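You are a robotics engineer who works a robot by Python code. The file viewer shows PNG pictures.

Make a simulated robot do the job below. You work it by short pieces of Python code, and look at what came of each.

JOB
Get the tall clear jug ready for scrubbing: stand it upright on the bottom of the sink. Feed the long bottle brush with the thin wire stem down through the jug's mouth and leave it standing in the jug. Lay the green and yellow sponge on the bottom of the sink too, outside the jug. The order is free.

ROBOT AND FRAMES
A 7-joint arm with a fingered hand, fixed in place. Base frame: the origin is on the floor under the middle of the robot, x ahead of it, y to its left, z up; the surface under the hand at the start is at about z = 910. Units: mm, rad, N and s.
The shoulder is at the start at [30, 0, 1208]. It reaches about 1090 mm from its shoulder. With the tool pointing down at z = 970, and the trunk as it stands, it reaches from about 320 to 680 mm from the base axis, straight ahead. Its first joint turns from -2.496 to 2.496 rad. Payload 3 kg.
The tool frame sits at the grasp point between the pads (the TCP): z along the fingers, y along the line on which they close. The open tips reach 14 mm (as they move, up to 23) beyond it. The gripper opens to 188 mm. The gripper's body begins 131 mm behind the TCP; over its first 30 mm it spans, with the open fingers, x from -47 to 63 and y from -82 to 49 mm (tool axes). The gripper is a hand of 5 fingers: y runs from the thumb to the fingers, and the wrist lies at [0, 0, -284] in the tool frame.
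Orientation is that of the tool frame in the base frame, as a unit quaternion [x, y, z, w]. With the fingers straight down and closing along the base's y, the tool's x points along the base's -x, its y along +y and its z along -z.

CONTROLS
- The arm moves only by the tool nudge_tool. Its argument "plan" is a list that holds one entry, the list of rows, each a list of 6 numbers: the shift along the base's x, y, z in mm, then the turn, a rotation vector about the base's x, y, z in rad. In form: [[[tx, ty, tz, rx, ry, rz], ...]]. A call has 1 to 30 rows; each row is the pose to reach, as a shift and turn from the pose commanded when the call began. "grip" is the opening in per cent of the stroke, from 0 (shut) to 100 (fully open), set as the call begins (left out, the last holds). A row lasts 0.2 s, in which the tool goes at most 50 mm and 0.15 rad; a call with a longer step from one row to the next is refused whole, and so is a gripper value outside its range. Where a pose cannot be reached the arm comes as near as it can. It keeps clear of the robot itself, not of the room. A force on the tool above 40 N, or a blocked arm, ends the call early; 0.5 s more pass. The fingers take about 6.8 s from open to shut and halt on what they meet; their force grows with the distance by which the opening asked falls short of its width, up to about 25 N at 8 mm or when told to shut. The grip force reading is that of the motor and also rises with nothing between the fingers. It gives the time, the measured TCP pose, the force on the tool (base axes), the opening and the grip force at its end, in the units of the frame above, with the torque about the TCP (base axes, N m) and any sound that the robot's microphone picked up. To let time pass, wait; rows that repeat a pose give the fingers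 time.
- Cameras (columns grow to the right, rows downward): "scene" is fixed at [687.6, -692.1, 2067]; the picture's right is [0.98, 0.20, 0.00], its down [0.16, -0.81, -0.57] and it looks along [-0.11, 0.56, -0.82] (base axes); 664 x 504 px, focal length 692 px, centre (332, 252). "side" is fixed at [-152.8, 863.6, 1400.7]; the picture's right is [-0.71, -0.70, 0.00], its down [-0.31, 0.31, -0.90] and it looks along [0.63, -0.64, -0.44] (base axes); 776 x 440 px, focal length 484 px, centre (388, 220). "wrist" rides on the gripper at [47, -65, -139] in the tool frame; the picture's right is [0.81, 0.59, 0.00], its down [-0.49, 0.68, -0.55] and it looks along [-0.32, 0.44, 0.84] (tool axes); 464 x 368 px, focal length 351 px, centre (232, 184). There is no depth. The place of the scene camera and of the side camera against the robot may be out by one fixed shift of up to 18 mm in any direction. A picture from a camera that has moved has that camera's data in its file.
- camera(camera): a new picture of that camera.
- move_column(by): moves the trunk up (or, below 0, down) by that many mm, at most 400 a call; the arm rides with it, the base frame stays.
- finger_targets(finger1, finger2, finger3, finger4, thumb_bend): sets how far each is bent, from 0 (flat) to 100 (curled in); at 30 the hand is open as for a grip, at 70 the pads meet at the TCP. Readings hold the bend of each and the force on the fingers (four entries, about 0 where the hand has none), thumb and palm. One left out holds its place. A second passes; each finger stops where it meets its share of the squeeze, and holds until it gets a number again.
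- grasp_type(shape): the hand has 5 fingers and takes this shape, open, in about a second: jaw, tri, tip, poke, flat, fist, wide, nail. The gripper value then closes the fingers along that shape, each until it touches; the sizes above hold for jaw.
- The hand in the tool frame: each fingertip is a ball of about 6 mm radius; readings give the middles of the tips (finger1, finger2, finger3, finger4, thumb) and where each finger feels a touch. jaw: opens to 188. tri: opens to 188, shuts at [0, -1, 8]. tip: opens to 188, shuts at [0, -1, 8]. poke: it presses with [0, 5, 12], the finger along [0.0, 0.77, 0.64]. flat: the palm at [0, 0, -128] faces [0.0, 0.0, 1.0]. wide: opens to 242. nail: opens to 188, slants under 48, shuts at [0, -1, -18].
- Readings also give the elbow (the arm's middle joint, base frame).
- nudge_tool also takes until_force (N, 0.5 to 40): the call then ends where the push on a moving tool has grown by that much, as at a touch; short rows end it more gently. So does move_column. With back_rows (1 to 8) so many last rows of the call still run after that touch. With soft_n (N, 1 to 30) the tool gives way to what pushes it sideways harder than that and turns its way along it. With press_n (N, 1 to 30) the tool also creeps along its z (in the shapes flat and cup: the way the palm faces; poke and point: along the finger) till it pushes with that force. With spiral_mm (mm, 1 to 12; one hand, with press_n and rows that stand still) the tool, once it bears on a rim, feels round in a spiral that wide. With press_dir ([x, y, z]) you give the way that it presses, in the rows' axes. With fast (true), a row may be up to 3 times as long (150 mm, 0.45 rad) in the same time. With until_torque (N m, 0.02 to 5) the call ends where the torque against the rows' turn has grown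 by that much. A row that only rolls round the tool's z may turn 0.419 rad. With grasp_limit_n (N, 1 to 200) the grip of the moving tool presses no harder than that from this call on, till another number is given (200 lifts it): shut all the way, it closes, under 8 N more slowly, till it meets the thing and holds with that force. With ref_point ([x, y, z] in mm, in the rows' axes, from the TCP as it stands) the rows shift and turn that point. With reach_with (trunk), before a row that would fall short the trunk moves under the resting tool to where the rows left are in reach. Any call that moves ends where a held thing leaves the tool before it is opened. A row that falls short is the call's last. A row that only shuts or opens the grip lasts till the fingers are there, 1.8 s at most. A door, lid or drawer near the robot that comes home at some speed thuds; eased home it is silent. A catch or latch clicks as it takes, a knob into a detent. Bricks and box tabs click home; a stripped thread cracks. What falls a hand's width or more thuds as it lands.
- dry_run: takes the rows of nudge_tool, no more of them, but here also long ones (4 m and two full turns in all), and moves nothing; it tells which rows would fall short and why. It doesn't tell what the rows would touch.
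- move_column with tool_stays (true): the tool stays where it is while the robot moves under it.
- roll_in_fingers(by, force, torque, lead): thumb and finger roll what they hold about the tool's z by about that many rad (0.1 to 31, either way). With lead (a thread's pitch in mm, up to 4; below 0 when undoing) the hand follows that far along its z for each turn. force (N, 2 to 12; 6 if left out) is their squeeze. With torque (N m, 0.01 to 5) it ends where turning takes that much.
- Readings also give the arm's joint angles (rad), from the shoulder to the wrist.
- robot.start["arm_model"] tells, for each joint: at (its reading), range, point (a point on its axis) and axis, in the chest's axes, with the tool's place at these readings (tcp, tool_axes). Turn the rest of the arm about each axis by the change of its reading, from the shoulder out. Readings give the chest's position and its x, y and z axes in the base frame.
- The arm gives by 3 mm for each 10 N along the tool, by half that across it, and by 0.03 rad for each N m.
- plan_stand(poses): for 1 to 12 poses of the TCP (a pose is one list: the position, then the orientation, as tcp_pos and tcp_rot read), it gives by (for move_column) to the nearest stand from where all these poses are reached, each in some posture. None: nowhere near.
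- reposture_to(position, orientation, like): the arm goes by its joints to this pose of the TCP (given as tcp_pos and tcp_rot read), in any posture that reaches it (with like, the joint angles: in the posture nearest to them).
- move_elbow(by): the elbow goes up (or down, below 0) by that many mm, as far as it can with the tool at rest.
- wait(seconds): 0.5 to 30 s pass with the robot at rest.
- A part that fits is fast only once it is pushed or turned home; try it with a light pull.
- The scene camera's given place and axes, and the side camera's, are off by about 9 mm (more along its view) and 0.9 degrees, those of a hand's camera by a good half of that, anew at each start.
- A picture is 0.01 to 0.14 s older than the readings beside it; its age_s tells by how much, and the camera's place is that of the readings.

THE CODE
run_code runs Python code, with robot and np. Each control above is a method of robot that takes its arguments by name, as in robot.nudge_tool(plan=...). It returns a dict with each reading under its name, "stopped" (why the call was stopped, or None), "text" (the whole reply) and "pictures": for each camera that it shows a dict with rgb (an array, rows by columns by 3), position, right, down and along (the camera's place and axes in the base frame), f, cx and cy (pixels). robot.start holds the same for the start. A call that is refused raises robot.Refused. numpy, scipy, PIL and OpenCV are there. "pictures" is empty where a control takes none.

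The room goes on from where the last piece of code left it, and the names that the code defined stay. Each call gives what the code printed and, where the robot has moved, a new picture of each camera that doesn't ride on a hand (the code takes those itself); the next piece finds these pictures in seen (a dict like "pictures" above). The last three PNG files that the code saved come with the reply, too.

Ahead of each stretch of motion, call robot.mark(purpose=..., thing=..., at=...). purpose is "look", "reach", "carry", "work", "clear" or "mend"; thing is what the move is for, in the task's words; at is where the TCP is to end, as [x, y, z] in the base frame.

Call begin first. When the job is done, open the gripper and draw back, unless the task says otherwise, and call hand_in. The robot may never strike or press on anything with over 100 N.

Request:
begin()

```text
The code runs in /workdir/runs/start0.
clock: 0.0
tcp_pos: [616.8, 172.3, 1211.5]
tcp_rot: [0.001, 1.0, 0.0, 0.0]
ft_force: [-0.3, -0.1, 0.3]
ft_torque: [0.01, 0.0, -0.04]
gripper_width: 187.6
gripper_force: 0.0
shape: jaw
bend: [30.0, 30.0, 30.0, 30.0, 30.0]
finger forces: [0.0, 0.1, 0.0, 0.0, 0.0, 0.0]
fingertips: [[94.9, -31.2, 7.8], [58.9, 80.9, 8.1], [-58.4, 81.2, 7.7], [-95.7, -30.6, 7.8], [0.4, -100.1, 8.4]]
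joint angles: [-0.059, 0.429, -0.141, -0.047, 0.087, 0.677, -1.203]
elbow: [427.5, 97.8, 1502.9]
trunk travel left (down, up): [-317.0, 173.0]
chest position: [0.3, 0.8, 1294.2]
chest axes: [[1.0, 0.0, 0.0], [0.0, 1.0, 0.0], [0.0, 0.0, 1.0]]
at 0 s; pictures: scene, side
```

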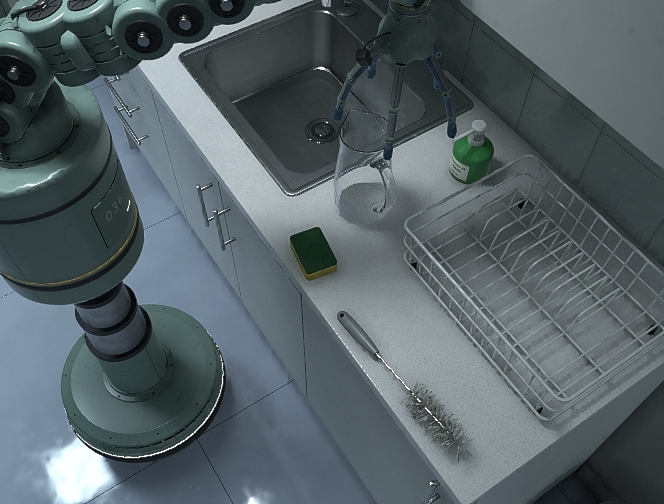

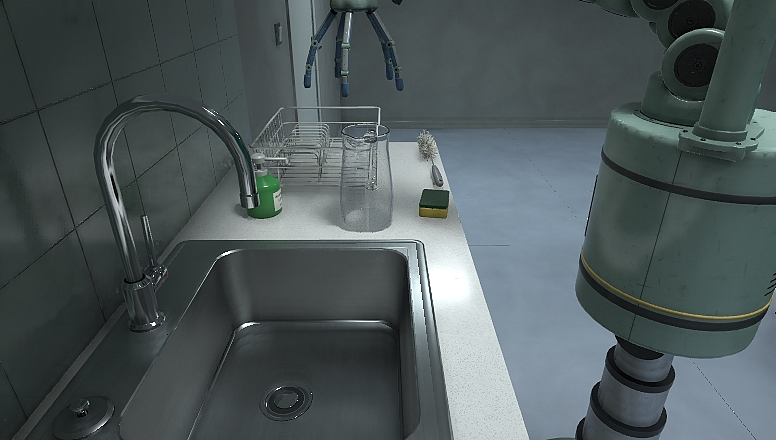

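```python
from PIL import Image
import json
print({k:(v if k!='pictures' else None) for k,v in robot.start.items()})
P={}
for c in ['scene','side','wrist']:
    r=robot.camera(camera=c)
    P[c]=r['pictures'][c]
    print(c,{k:v for k,v in P[c].items() if k!='rgb'})
def crop(p,box,s,name):
    im=Image.fromarray(np.asarray(p['rgb']).astype(np.uint8)).crop(box)
    im=im.resize((int(im.width*s),int(im.height*s)),Image.BICUBIC); im.save(name)
crop(P['scene'],(0,0,664,504),2,'a.png')
crop(P['side'],(0,0,776,440),2,'b.png')
crop(P['wrist'],(0,0,464,368),2,'c.png')
```

```text
{'stopped': None, 'text': 'clock: 0.0\ntcp_pos: [616.8, 172.3, 1211.5]\ntcp_rot: [0.001, 1.0, 0.0, 0.0]\nft_force: [-0.3, -0.1, 0.3]\nft_torque: [0.01, 0.0, -0.04]\ngripper_width: 187.6\ngripper_force: 0.0\nshape: jaw\nbend: [30.0, 30.0, 30.0, 30.0, 30.0]\nfinger forces: [0.0, 0.1, 0.0, 0.0, 0.0, 0.0]\nfingertips: [[94.9, -31.2, 7.8], [58.9, 80.9, 8.1], [-58.4, 81.2, 7.7], [-95.7, -30.6, 7.8], [0.4, -100.1, 8.4]]\njoint angles: [-0.059, 0.429, -0.141, -0.047, 0.087, 0.677, -1.203]\nelbow: [427.5, 97.8, 1502.9]\ntrunk travel left (down, up): [-317.0, 173.0]\nchest position: [0.3, 0.8, 1294.2]\nchest axes: [[1.0, 0.0, 0.0], [0.0, 1.0, 0.0], [0.0, 0.0, 1.0]]', 'clock': 0.0, 'tcp_pos': [616.8, 172.3, 1211.5], 'tcp_rot': [0.001, 1.0, 0.0, 0.0], 'ft_force': [-0.3, -0.1, 0.3], 'ft_torque': [0.01, 0.0, -0.04], 'gripper_width': 187.6, 'gripper_force': 0.0, 'shape': 'jaw', 'bend': [30.0, 30.0, 30.0, 30.0, 30.0], 'finger forces': [0.0, 0.1, 0.0, 0.0, 0.0, 0.0], 'fingertips': [[94.9, -31.2, 7.8], [58.9, 80.9, 8.1], [-58.4, 81.2, 7.7], [-95.7, -30.6, 7.8], [0.4, -100.1, 8.4]], 'joint angles': [-0.059, 0.429, -0.141, -0.047, 0.087, 0.677, -1.203], 'elbow': [427.5, 97.8, 1502.9], 'trunk travel left (down, up)': [-317.0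, 173.0], 'chest position': [0.3, 0.8, 1294.2], 'chest axes': [[1.0, 0.0, 0.0], [0.0, 1.0, 0.0], [0.0, 0.0, 1.0]], 'pictures': None, 'arm_model': {'at': [-0.05917, 0.42865, -0.14085, -0.04712, 0.08744, 0.67736, -1.20183], 'range': [[-2.46091, 2.46091], [-0.41888, 0.64577], [-0.62832, 0.62832], [-0.29671, 0.64577], [-2.86234, 2.86234], [-0.68068, 0.68068], [-3.00197, 3.00197]], 'point': [[30.0, 0.0, -85.0], [100.9, 4.2, 94.8], [215.9, 19.6, 128.7], [429.4, 99.4, 210.3], [480.0, 119.0, 237.3], [617.8, 172.3, 202.2], [617.8, 172.3, 142.2]], 'axis': [[0.0, 0.0, -1.0], [-0.1775, 2.9947, 0.0], [0.5613, 0.0333, -1.9193], [-1.2922, 3.7726, -0.3125], [0.8352, 0.323, 0.445], [-1.082, 2.7981, 0.0001], [-0.0001, 0.0, -1.0]], 'slides': [False, False, False, False, False, False, False], 'tcp': [617.7, 172.3, -81.7], 'tool_axes': [[-1.0, 0.0, 0.0001], [0.0, 1.0, 0.0], [-0.0001, 0.0, -1.0]]}}
scene {'position': array([ 687.6, -692.1, 2067. ]), 'right': array([0.9806, 0.1959, 0.    ]), 'down': array([ 0.1613, -0.8072, -0.5677]), 'along': array([-0.1112,  0.5567, -0.8232]), 'f': 692.4, 'cx': 332.0, 'cy': 252.0, 'age_s': 0.093}
side {'position': array([-152.8,  863.6, 1400.7]), 'right': array([-0.7114, -0.7027,  0.    ]), 'down': array([-0.309 ,  0.3128, -0.8982]), 'along': array([ 0.6312, -0.639 , -0.4397]), 'f': 484.0, 'cx': 388.0, 'cy': 220.0, 'age_s': 0.104}
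wrist {'position': array([ 570.7,  107.4, 1350.4]), 'right': array([-8.092e-01,  5.875e-01, -1.000e-04]), 'down': array([0.4927, 0.6786, 0.5447]), 'along': array([ 0.3201,  0.4408, -0.8386]), 'f': 351.1, 'cx': 232.0, 'cy': 184.0, 'age_s': 0.033}
at 0 s; pictures: a.png, b.png, c.png
```

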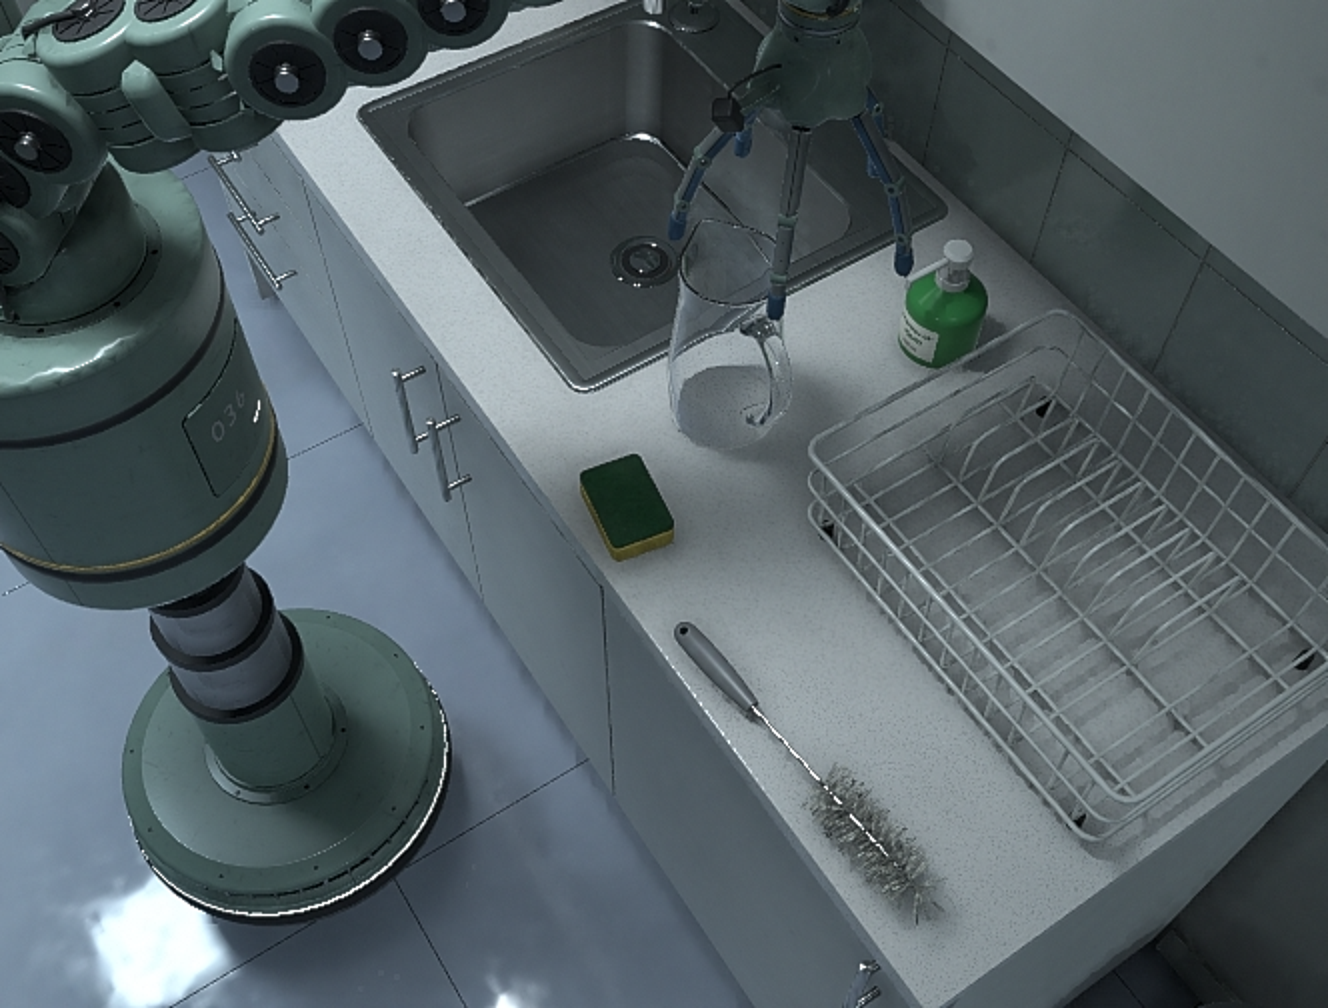

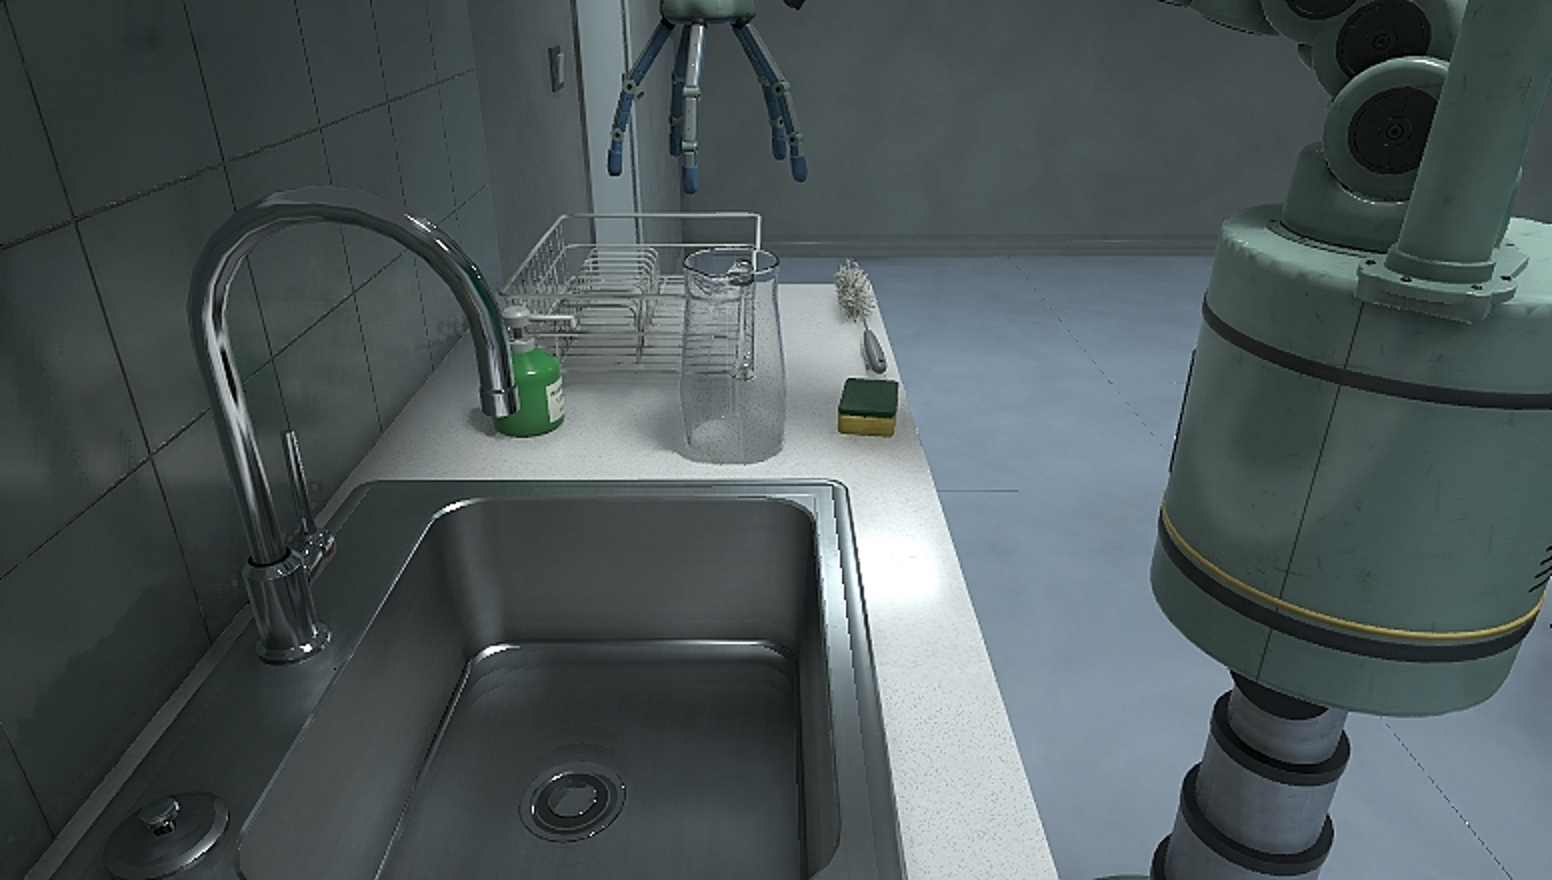

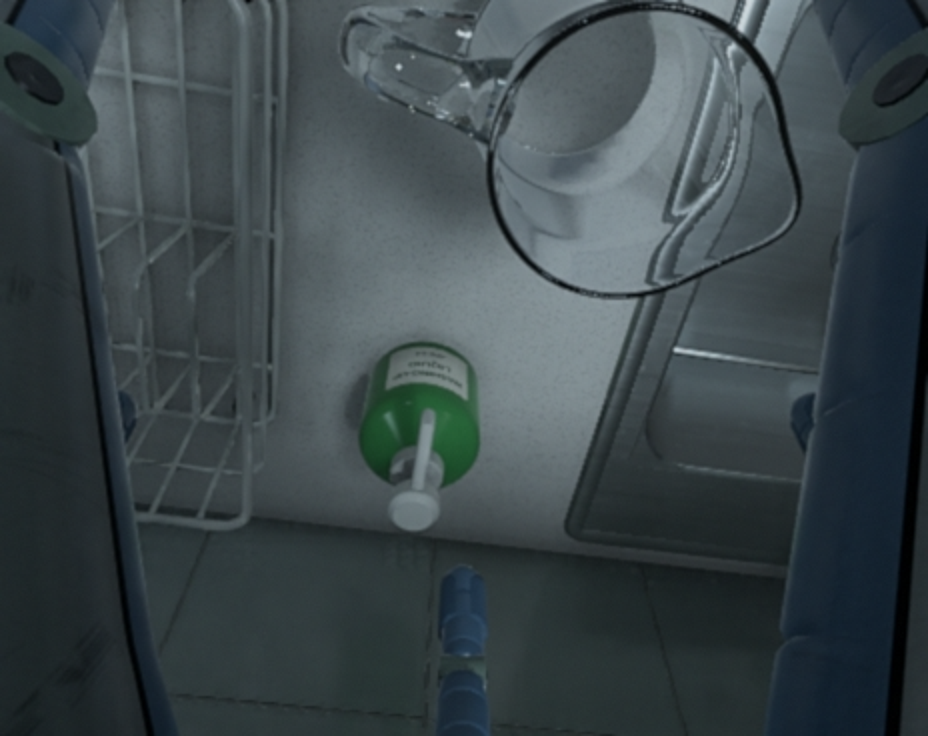

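```python
from scipy.spatial.transform import Rotation as Rot
from PIL import ImageDraw
def ray(p,u,v):
    d=p['along']+p['right']*(u-p['cx'])/p['f']+p['down']*(v-p['cy'])/p['f']; return np.array(p['position'],float),d/np.linalg.norm(d)
def onz(p,u,v,z):
    o,d=ray(p,u,v); return o+d*(z-o[2])/d[2]
def proj(p,X):
    X=np.asarray(X,float)-p['position']; z=X@p['along']; return np.stack([p['cx']+p['f']*(X@p['right'])/z,p['cy']+p['f']*(X@p['down'])/z],-1)
def tri(obs):
    A=np.zeros((3,3));b=np.zeros(3)
    for p,u,v in obs:
        o,d=ray(p,u,v);M=np.eye(3)-np.outer(d,d);A+=M;b+=M@o
    X=np.linalg.solve(A,b)
    return X,[np.round(proj(p,X)-[u,v],1) for p,u,v in obs]
def view(p,box,s,name,pts=None,lines=None,gain=1.0,grid=10):
    a=np.clip(np.asarray(p['rgb']).astype(float)*gain,0,255).astype(np.uint8)
    im=Image.fromarray(a).crop(box); im=im.resize((int(im.width*s),int(im.height*s)),Image.BICUBIC)
    d=ImageDraw.Draw(im)
    if grid:
        for u in range((box[0]//grid+1)*grid,box[2],grid):
            x=(u-box[0])*s; d.line([x,0,x,6],fill='yellow'); 
            if u%(2*grid)==0:d.text((x-8,7),str(u),fill='yellow')
        for v in range((box[1]//grid+1)*grid,box[3],grid):
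            y=(v-box[1])*s; d.line([0,y,6,y],fill='yellow'); 
            if v%(2*grid)==0:d.text((8,y-5),str(v),fill='yellow')
    if pts is not None:
        for X in pts:
            u,v=proj(p,X); x=(u-box[0])*s;y=(v-box[1])*s; d.ellipse([x-2,y-2,x+2,y+2],outline='red')
    if lines is not None:
        for L in lines:
            q=(proj(p,np.array(L))-box[:2])*s; d.line([tuple(t) for t in q],fill='red')
    im.save(name); return im
st=robot.start
R0=Rot.from_quat(st['tcp_rot']); tips=R0.apply(np.array(st['fingertips']))+st['tcp_pos']
print(tips)
for c in P: print(c,proj(P[c],tips))
view(P['scene'],(310,40,490,240),5,'a.png',pts=tips,gain=1.3)
view(P['side'],(280,50,470,250),5,'b.png',pts=tips,gain=1.3)
view(P['wrist'],(0,0,464,368),2.5,'c.png',pts=tips,gain=1.6,grid=20)
```

```text
[[ 521.83778986  141.28986221 1203.7       ]
 [ 558.06191764  253.31763808 1203.4       ]
 [ 675.36228304  253.38303772 1203.8       ]
 [ 712.43860866  141.50866139 1203.7       ]
 [ 616.199801     72.2010002  1203.1       ]]
scene [[332.4147558  130.49880114]
 [364.18624614  89.48743888]
 [428.85669757  98.16017626]
 [442.86933745 146.37318265]
 [380.22017831 168.50429682]]
side [[401.72978323  92.06595246]
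 [347.80082873  97.96289186]
 [310.32918325  89.25838909]
 [340.17523264  80.09450778]
 [392.0631644   81.85277465]]
wrist [[402.68199568 -48.45140413]
 [415.5713458  208.33517688]
 [233.72850298 296.55112856]
 [ 50.84695036 209.02352669]
 [ 67.34653507 -50.02723711]]
at 0 s; pictures: a.png, b.png, c.png
```

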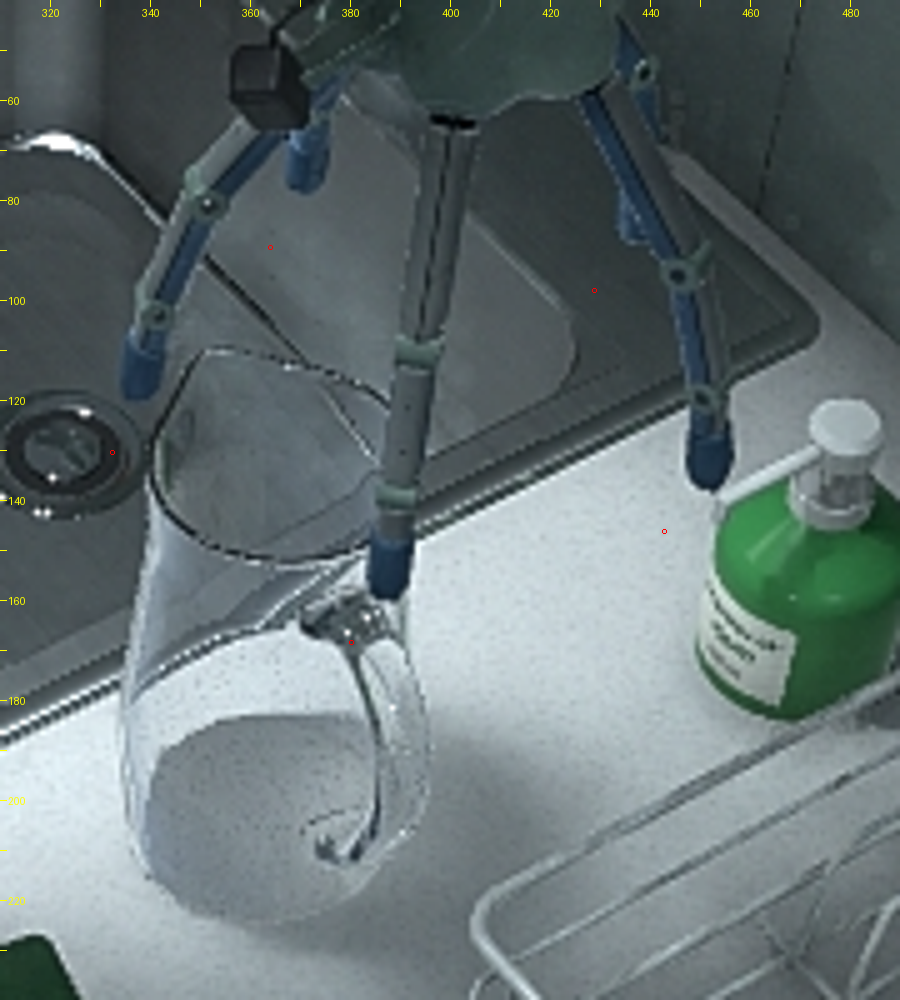

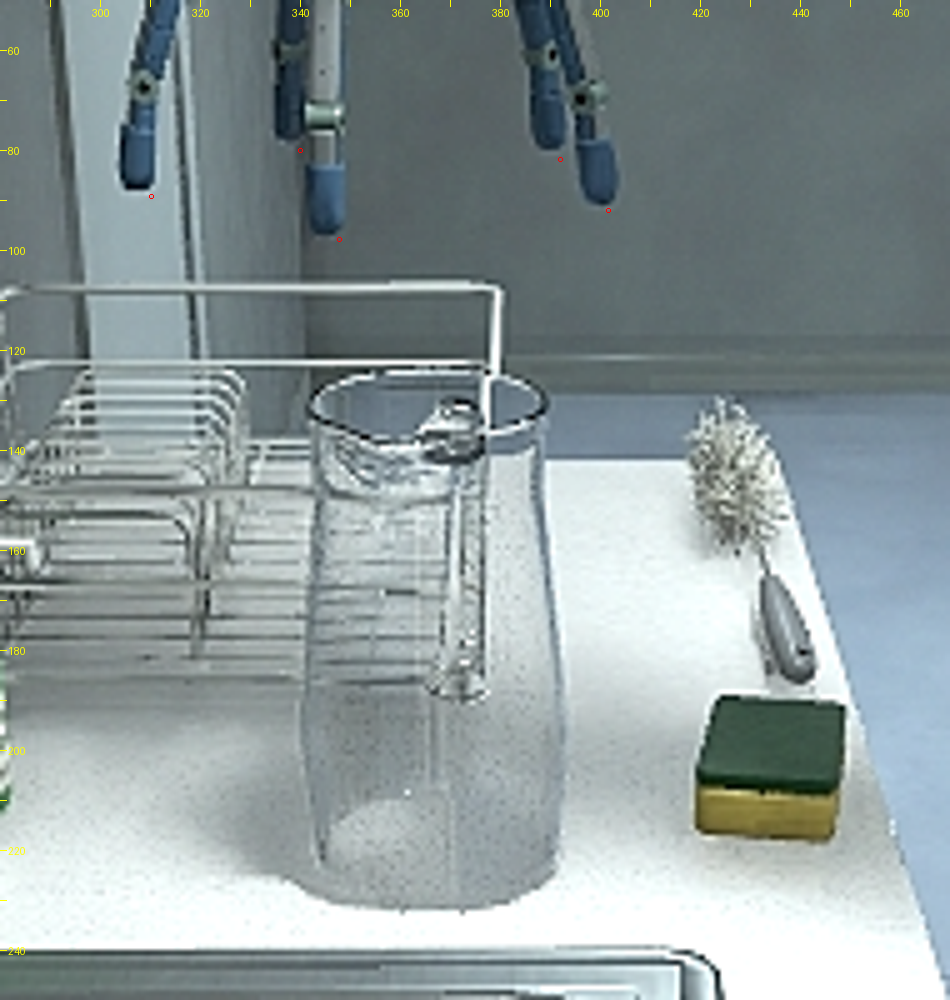

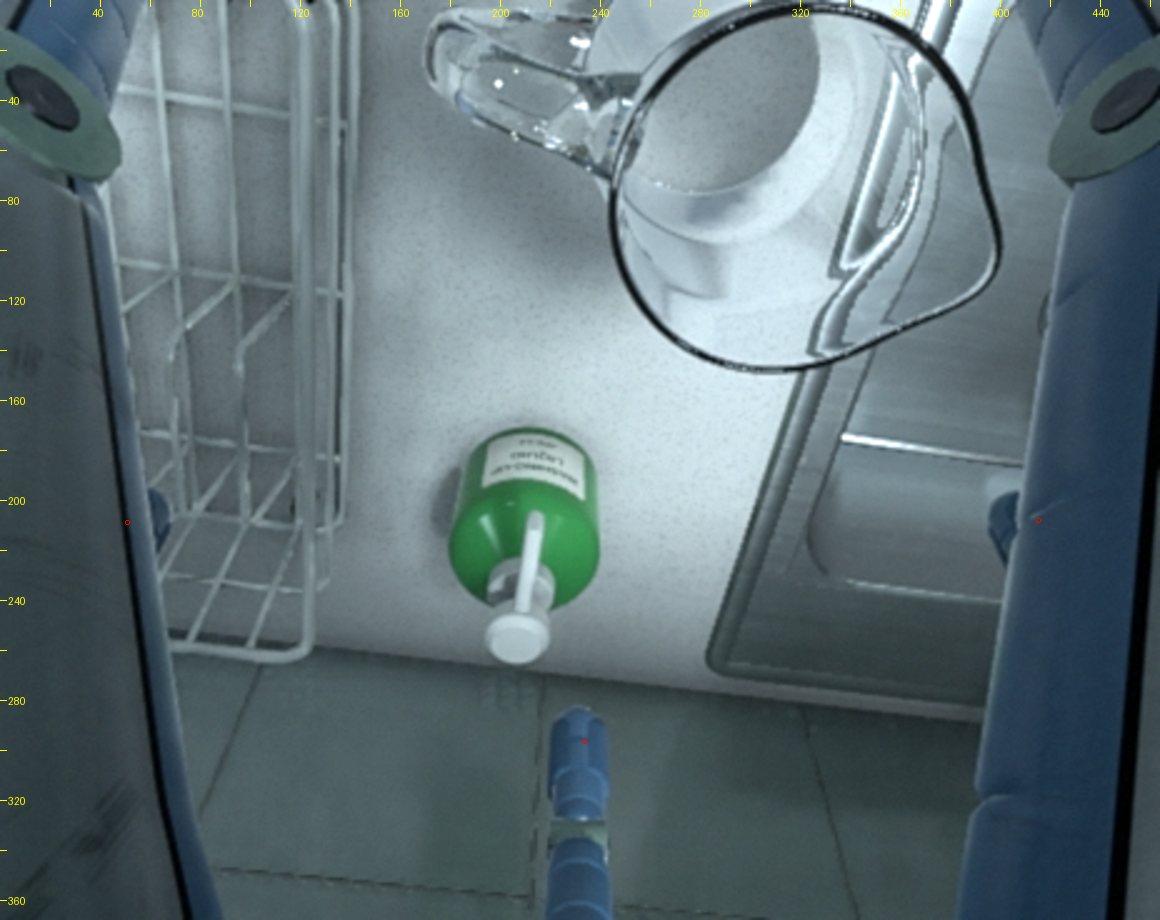

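```python
def avg(c,n=6):
    ps=[robot.camera(camera=c)['pictures'][c] for i in range(n)]
    p=dict(ps[-1]); p['rgb']=np.mean([np.asarray(q['rgb'],float) for q in ps],0); return p
P={c:avg(c) for c in ['scene','side','wrist']}
view(P['scene'],(270,210,490,480),4.5,'a.png',gain=1.3)
view(P['scene'],(160,0,500,220),4,'b.png',gain=1.4)
view(P['side'],(30,80,480,440),3,'c.png',gain=1.3)
```

```text
at 0 s; pictures: a.png, b.png, c.png
```

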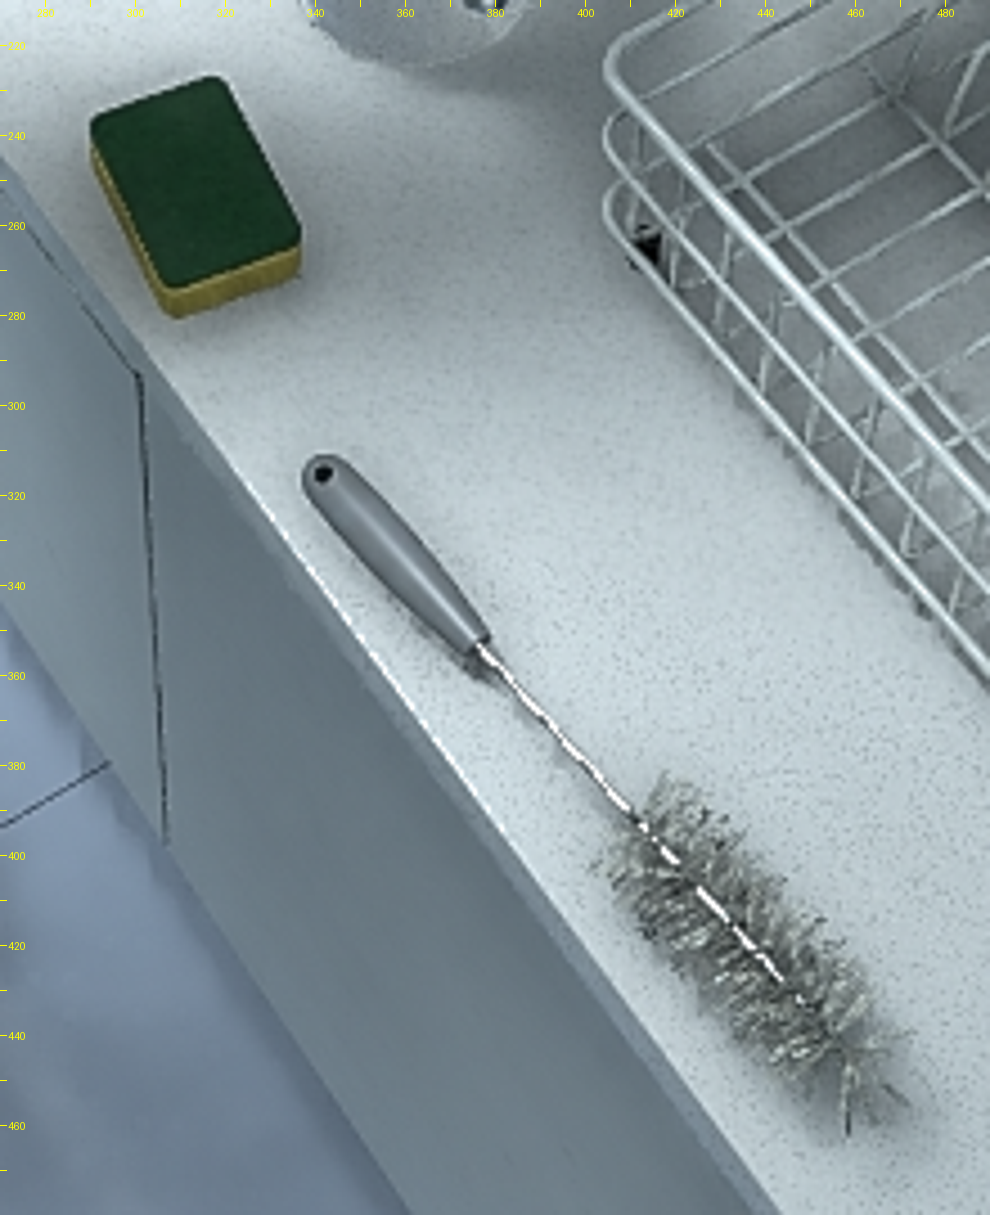

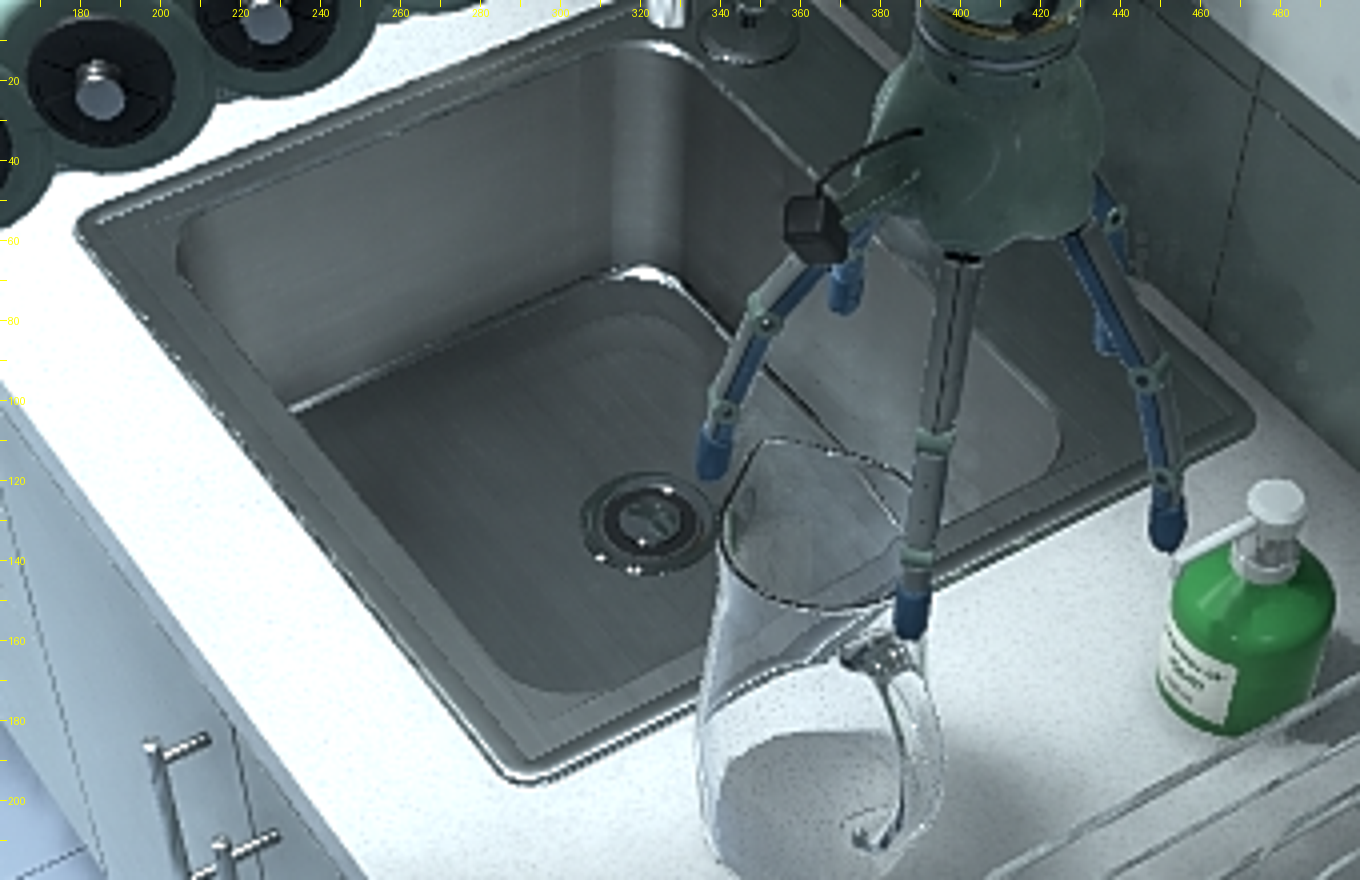

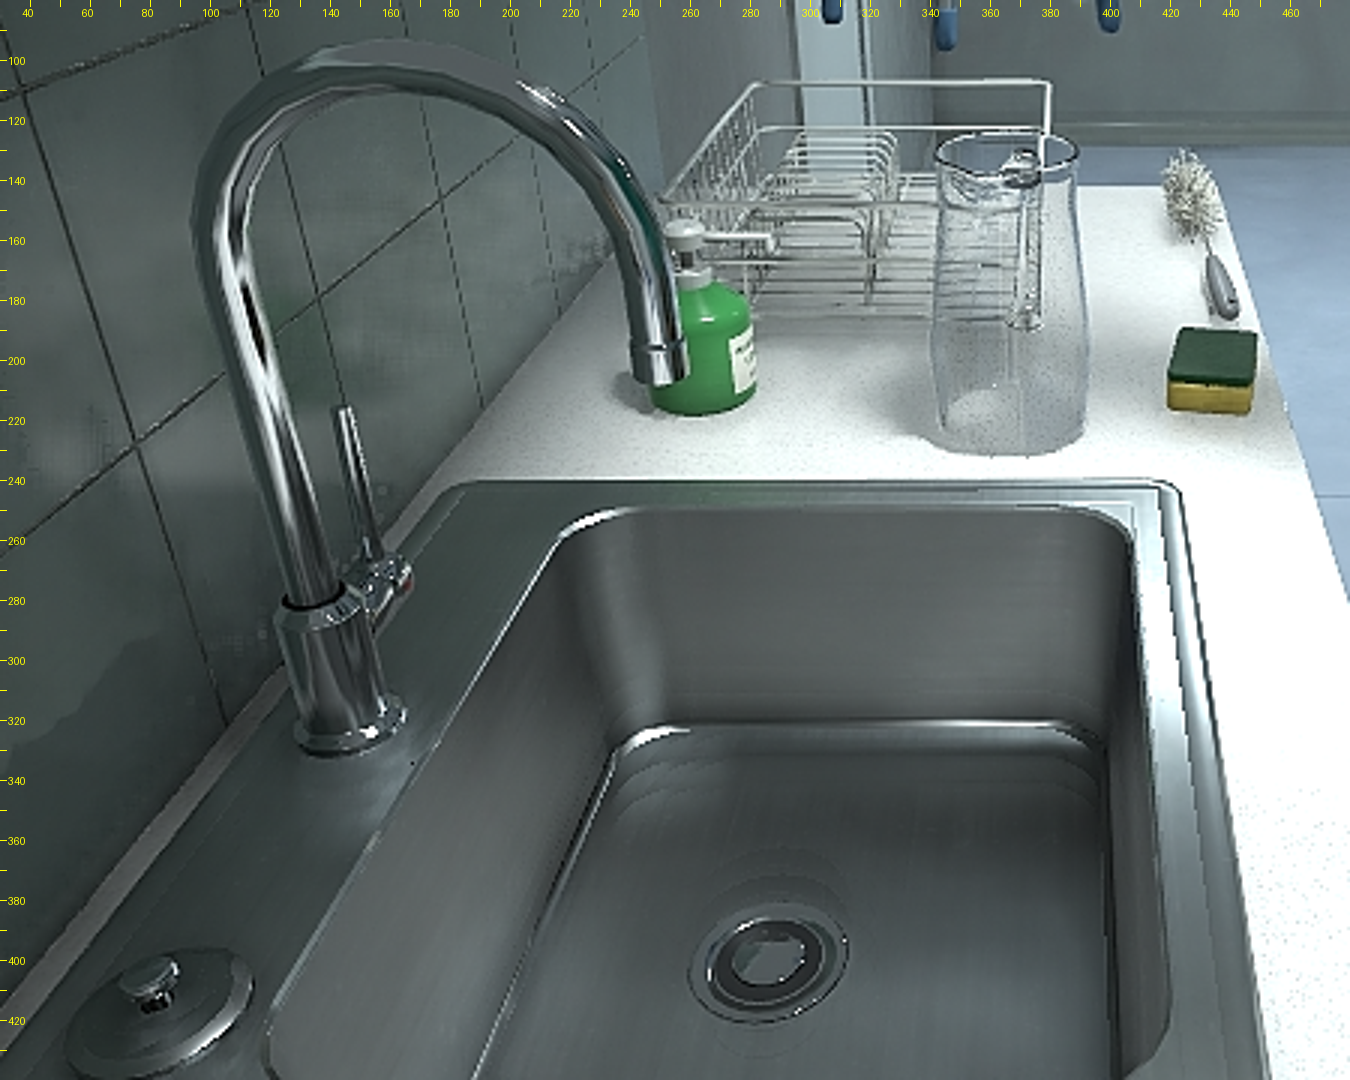

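```python
from scipy.optimize import least_squares
known=[(tips[0],{'scene':(337.8,116.5),'side':(400,88)}),(tips[1],{'scene':(371,75),'side':(345.3,93.8),'wrist':(412,208)}),(tips[2],{'scene':(436.5,85),'side':(307.5,85),'wrist':(231.8,294)}),(tips[3],{'scene':(451.8,134),'side':(337.6,75.3)}),(tips[4],{'scene':(387.8,156),'side':(390,77.3)})]
del known[1][1]['wrist']
L={'drain':{'scene':(322.2,130.5),'side':(286.3,401.5)},
'sc1':{'scene':(290.5,196),'side':(421,241)},
'sc2':{'scene':(473.6,106),'side':(182,241.5),'wrist':(283.5,266.5)},
'pump':{'scene':(479,124.5),'side':(258,156.3),'wrist':(207,255.5)},
'noz':{'scene':(454.5,141),'side':(287,159),'wrist':(214,206)},
'spout':{'scene':(351,110),'side':(355,138.5),'wrist':(398.5,107)},
'hole':{'scene':(341.8,315.2),'side':(440.5,180)},
'junc':{'scene':(376.3,353.3),'side':(433.2,164.5)},
's1':{'scene':(289.5,236),'side':(448,208.5)},'s2':{'scene':(318.8,226),'side':(419,207)},'s3':{'scene':(338,262.5),'side':(423,189)},'s4':{'scene':(307.5,275),'side':(449.4,190.3)},
'plug':{'scene':(347.5,8),'side':(83.5,418)}}
def corr(p,x):
    q=dict(p); R=Rot.from_rotvec(x[3:6]); q['position']=p['position']+x[:3]
    for k in ['right','down','along']: q[k]=R.apply(p[k])
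    return q
names=list(L); cams=['scene','side','wrist']
X0=np.concatenate([np.zeros(18)]+[tri([(P[c],*L[n][c]) for c in L[n]])[0] for n in names])
def res(x):
    C={c:corr(P[c],x[6*i:6*i+6]) for i,c in enumerate(cams)}; r=[]
    for X,o in known:
        for c in o: r+=list((proj(C[c],X)-o[c])/(0.7 if c!='wrist' else 2))
    pts={n:x[18+3*j:21+3*j] for j,n in enumerate(names)}
    for n in names:
        for c in L[n]: r+=list((proj(C[c],pts[n])-L[n][c])/(0.8 if c!='wrist' else 1.2))
    for i in range(3):
        r+=list(x[6*i:6*i+3]/(10 if i<2 else 3.5))+list(x[6*i+3:6*i+6]/(0.011 if i<2 else 0.006))
    r+=[(pts['sc1'][2]-pts['sc2'][2])/1,(pts['sc1'][2]-911)/4,(pts['plug'][2]-pts['sc1'][2]-5)/3]
    for n in ['s2','s3','s4']: r.append((pts[n][2]-pts['s1'][2])/1)
    return np.array(r)
s=least_squares(res,X0,x_scale='jac'); print(s.cost, np.round(s.x[:18],4)); print(np.round(s.fun,1))
CX={c:s.x[6*i:6*i+6] for i,c in enumerate(cams)}
C={c:corr(P[c],CX[c]) for c in cams}
pts={n:s.x[18+3*j:21+3*j] for j,n in enumerate(names)}
for n in names: print(n,np.round(pts[n],1))
```

```text
26.587281756704527 [-8.61040e+00  2.02720e+00 -2.62653e+01 -4.80000e-03 -5.80000e-03
  6.80000e-03  5.37600e-01 -3.38800e+00  1.38900e-01  5.70000e-03
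  7.40000e-03 -2.90000e-03  6.52000e-01  3.46990e+00  8.32700e-01
 -7.00000e-04  1.80000e-03 -2.80000e-03]
[ 0.7  0.5 -1.1 -0.5 -0.3  0.9 -0.4 -0.4  0.5 -0.1 -0.2 -0.4  0.  -0.6
 -1.  -0.2 -0.2  0.2 -1.1 -0.4 -0.5 -0.   0.  -0.   0.   0.  -0.1  0.3
 -0.2  0.3  0.6 -0.7  0.2 -0.   0.2 -0.8 -0.2  0.2 -0.7 -0.6  0.1 -0.5
 -1.4  0.2 -0.1  0.5 -0.9  1.   2.7 -0.5  3.2  1.2  0.5  0.6  0.1 -0.
  0.1  0.   0.7 -0.4  1.3  0.4 -1.   0.2 -1.1 -0.7 -0.3 -0.3 -0.1 -0.9
  0.1  0.2  0.   0.7  0.2  0.2  0.1  0.6 -0.1 -0.3  0.  -0.1 -0.9  0.2
 -2.6 -0.4 -0.5  0.6  0.1 -0.3  0.   0.5  0.7 -0.3  0.2  1.   0.2 -0.1
  0.3 -0.5  0.1  0.  -0.5 -0.5  0.4  0.4]
drain [403.7 546.3 738.7]
sc1 [414.8 184.6 911. ]
sc2 [766.5 533.  910.9]
pump [ 770.   333.3 1047.3]
noz [ 725.7  286.9 1038.4]
spout [ 529.5  250.1 1118.7]
hole [576.5 -79.4 926.5]
junc [ 652.2 -144.4  932.2]
s1 [441.6  65.3 938.6]
s2 [493.2 102.3 938. ]
s3 [548.4  24.1 939. ]
s4 [497.8 -15.2 938.9]
plug [412.9 820.2 914.4]
at 0 s; pictures: none, as the robot has not moved
```

```python
eb=(pts['sc2']-pts['sc1']);eb[2]=0;eb/=np.linalg.norm(eb); ea=np.array([eb[1],-eb[0],0]); print(ea,eb,np.degrees(np.arctan2(eb[1],eb[0])))
def ab(X): X=np.asarray(X); return np.round(np.array([X@ea,X@eb,X[2]]),1)
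def AB(a,b,z): return a*ea+b*eb+np.array([0,0,z])
for n in names: print(n,ab(pts[n]))
print('sink rim')
for uv in [(204,65),(230,100),(280,163),(302,173),(330,165),(424,110),(405,88),(340,20),(320,10),(260,31)]: print(uv,ab(onz(C['scene'],*uv,911)))
for uv in [(300,248.5),(409,280),(419,410),(190,300),(120,420)]: print(uv,ab(onz(C['side'],*uv,911)))
print('floor')
for uv in [(300,322),(399,380),(215,380)]: print(uv,ab(onz(C['side'],*uv,745)))
for uv in [(270,87),(350,92)]: print(uv,ab(onz(C['scene'],*uv,745)))
tb=onz(C['side'],146.5,322,913); print('tap base',tb,ab(tb))
for uv in [(250,206),(160,93),(95,160),(230,125),(144,216)]:
    o,d=ray(C['side'],*uv); t=((tb-o)@ea)/(d@ea); print(uv,ab(o+t*d),proj(C['scene'],o+t*d))
print('tap tip',tri([(C['side'],250,205),(C['scene'],327,4)]), ab(tri([(C['side'],250,205),(C['scene'],327,4)])[0]))
# rim
rimobs={'wrist':[(245,85),(252,116),(280,141),(310,148),(256,46),(290,12),(326,2.5),(360,11),(384,38)],'scene':[(340.5,135),(346,145),(356,150.5),(367,152),(380,150),(385,119.5)],'side':[(341.6,131.5),(389.3,130),(365,124.5),(380,135.5)]}
for z in [1110,1115,1120,1125]:
    for c in rimobs:
        Q=np.array([onz(C[c],*uv,z)[:2] for uv in rimobs[c]])
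        f=least_squares(lambda x:np.linalg.norm(Q-x[:2],axis=1)-x[2],[550,200,45]); print(z,c,np.round(f.x,1),np.round(np.abs(f.fun).max(),1))
print('brush')
for uv,z in [((339,312),921),((376.3,353.3),929),((412,393),934),((462,450),942)]: print(onz(C['scene'],*uv,z),ab(onz(C['scene'],*uv,z)))
print('rack',[ab(onz(C['scene'],*uv,1030)) for uv in [(405,224),(555,398),(528,155)]], tri([(C['scene'],555,398),(C['side'],379,107.5)]))
print('edge',[ab(onz(C['scene'],*uv,910)) for uv in [(330,324),(380,391),(190,135)]])
```

```text
[ 0.70380298 -0.71039522  0.        ] [0.71039522 0.70380298 0.        ] 44.73291954108753
drain [-104.   671.3  738.7]
sc1 [160.8 424.6 911. ]
sc2 [160.8 919.6 910.9]
pump [ 305.2  781.6 1047.3]
noz [ 306.9  717.4 1038.4]
spout [ 195.   552.1 1118.7]
hole [462.1 353.6 926.5]
junc [561.6 361.7 932.2]
s1 [264.4 359.6 938.6]
s2 [274.4 422.4 938. ]
s3 [368.9 406.6 939. ]
s4 [361.2 343.  938.9]
plug [-292.1  870.5  914.4]
sink rim
(204, 65) [-299.9  459.   911. ]
(230, 100) [-159.7  454.5  911. ]
(280, 163) [ 69.9 453.2 911. ]
(302, 173) [119.8 478.3 911. ]
(330, 165) [133.3 540.9 911. ]
(424, 110) [110.  813.3 911. ]
(405, 88) [ 27.7 819.9 911. ]
(340, 20) [-264.6  829.3  911. ]
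(320, 10) [-326.5  808.1  911. ]
(260, 31) [-337.3  635.7  911. ]
(300, 248.5) [131.1 670.7 911. ]
(409, 280) [ 16.6 455.4 911. ]
(419, 410) [-278.1  455.4  911. ]
(190, 300) [-43.2 829.7 911. ]
(120, 420) [-292.4  826.2  911. ]
floor
(300, 322) [106.3 680.1 745. ]
(399, 380) [-60.4 473.5 745. ]
(215, 380) [-59.3 808.6 745. ]
(270, 87) [-311.1  636.3  745. ]
(350, 92) [-178.1  807.3  745. ]
tap base [548.91889937 690.60362583 913.        ] [-104.3  876.   913. ]
(250, 206) [-104.3  686.9 1115.2] [327.09256967   3.05900085]
(160, 93) [-104.3  779.7 1271.2] [366.05456628 -79.78036846]
(95, 160) [-104.3  884.6 1182.9] [404.35102572 -55.02251121]
(230, 125) [-104.3  698.2 1230.4] [331.71990278 -48.14481208]
(144, 216) [-104.3  838.1 1099.8] [384.13045666 -13.84532231]
tap tip (array([ 415.5897668 ,  555.81535299, 1115.1925092 ]), [array([0.7, 0.4]), array([ 0.4, -0.4])]) [-102.4  686.4 1115.2]
1110 wrist [567.2 204.7  49.6] 0.4
1110 scene [563.2 205.5  48.8] 0.6
1110 side [585.4 177.4  49.2] 2.0
1115 wrist [567.3 202.8  48.6] 0.4
1115 scene [563.8 200.7  48.6] 0.6
1115 side [572.7 189.2  48.4] 2.0
1120 wrist [567.4 200.8  47.6] 0.4
1120 scene [564.4 195.9  48.3] 0.6
1120 side [560.  200.9  47.5] 1.9
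1125 wrist [567.5 198.9  46.5] 0.4
1125 scene [565.1 191.1  48. ] 0.6
1125 side [547.4 212.6  46.7] 1.9
brush
[569.51016384 -70.94430443 921.        ] [451.2 354.6 921. ]
[ 651.23770054 -143.5913434   929.        ] [560.3 361.6 929. ]
[ 723.18232587 -206.85270531  934.        ] [655.9 368.2 934. ]
[ 815.15755417 -290.57349457  942.        ] [780.1 374.6 942. ]
rack [array([ 414.1,  521. , 1030. ]), array([ 809.9,  516.8, 1030. ]), array([ 409.3,  823.2, 1030. ])] (array([ 937.77573338, -211.60256326, 1032.32222021]), [array([ 0.8, -0.5]), array([0.4, 0.2])])
edge [array([458.2, 330.3, 910. ]), array([615.9, 331.7, 910. ]), array([-110.9,  327.2,  910. ])]
at 0 s; pictures: none, as the robot has not moved
```

```python
J=np.array([566,200,0.])
def circ(c,r,z,n=48): return [[c[0]+r*np.cos(t),c[1]+r*np.sin(t),z] for t in np.linspace(0,2*np.pi,n+1)]
view(C['side'],(325,110,410,240),8,'a.png',lines=[circ(J,48.3,1117),circ(J,53,910)],pts=[J+[0,0,z] for z in range(917,1118,20)],gain=1.15)
view(C['scene'],(320,100,410,235),8,'b.png',lines=[circ(J,48.3,1117),circ(J,53,910)],gain=1.3)
for uv,z in [((398.5,107),1118),((250,50),1095),((200,35),1090),((172,22),1060),((390,50),1117),((394,75),1117),((380,122),1117),((355,134),1117)]:
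    X=onz(C['wrist'],*uv,z)-J; print(uv,np.hypot(*X[:2]).round(1),np.degrees(np.arctan2(X[1],X[0])).round(1))
for o in [[(C['scene'],379,164),(C['side'],371,136),(C['wrist'],248,50)],[(C['scene'],377,207),(C['side'],371.5,186.5)]]:
    X,e=tri(o); print(X,e,np.degrees(np.arctan2(*(X-J)[1::-1])))
def Rdown(yaw): return Rot.from_euler('z',yaw,degrees=True)*Rot.from_quat([0,1,0,0])
def pose(p,R): return list(map(float,p))+list(map(float,R.as_quat()))
print(robot.plan_stand(poses=[pose([566,200,1095],Rdown(-20)),pose(AB(0,565,1140),Rdown(0)),pose(AB(0,565,925),Rdown(0))])['text'])
print(robot.plan_stand(poses=[pose(AB(317,383,935),Rdown(-55))])['text'])
print(robot.plan_stand(poses=[pose(AB(-200,560,765),Rdown(0))])['text'])
print(robot.plan_stand(poses=[pose(AB(510,358,935),Rdown(-41))])['text'])
```

```text
(398.5, 107) 61.7 126.3
(250, 50) 46.3 -54.0
(200, 35) 82.2 -52.5
(172, 22) 105.8 -51.0
(390, 50) 48.0 167.1
(394, 75) 50.7 147.4
(380, 122) 57.5 112.2
(355, 134) 51.4 93.6
[ 594.56024002  156.92866853 1090.26249016] [array([-0.7, -2.2]), array([-1.5,  0.7]), array([-4.4, -7. ])] -56.45197449014507
[600.43756461 148.08941333 968.79055395] [array([-0.2,  0.2]), array([-0.2, -0.1])] -56.43964211923194
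by: 0.0
by: 0.0
by: 0.0
by: 0.0
at 0 s; pictures: scene, side, a.png, b.png
```

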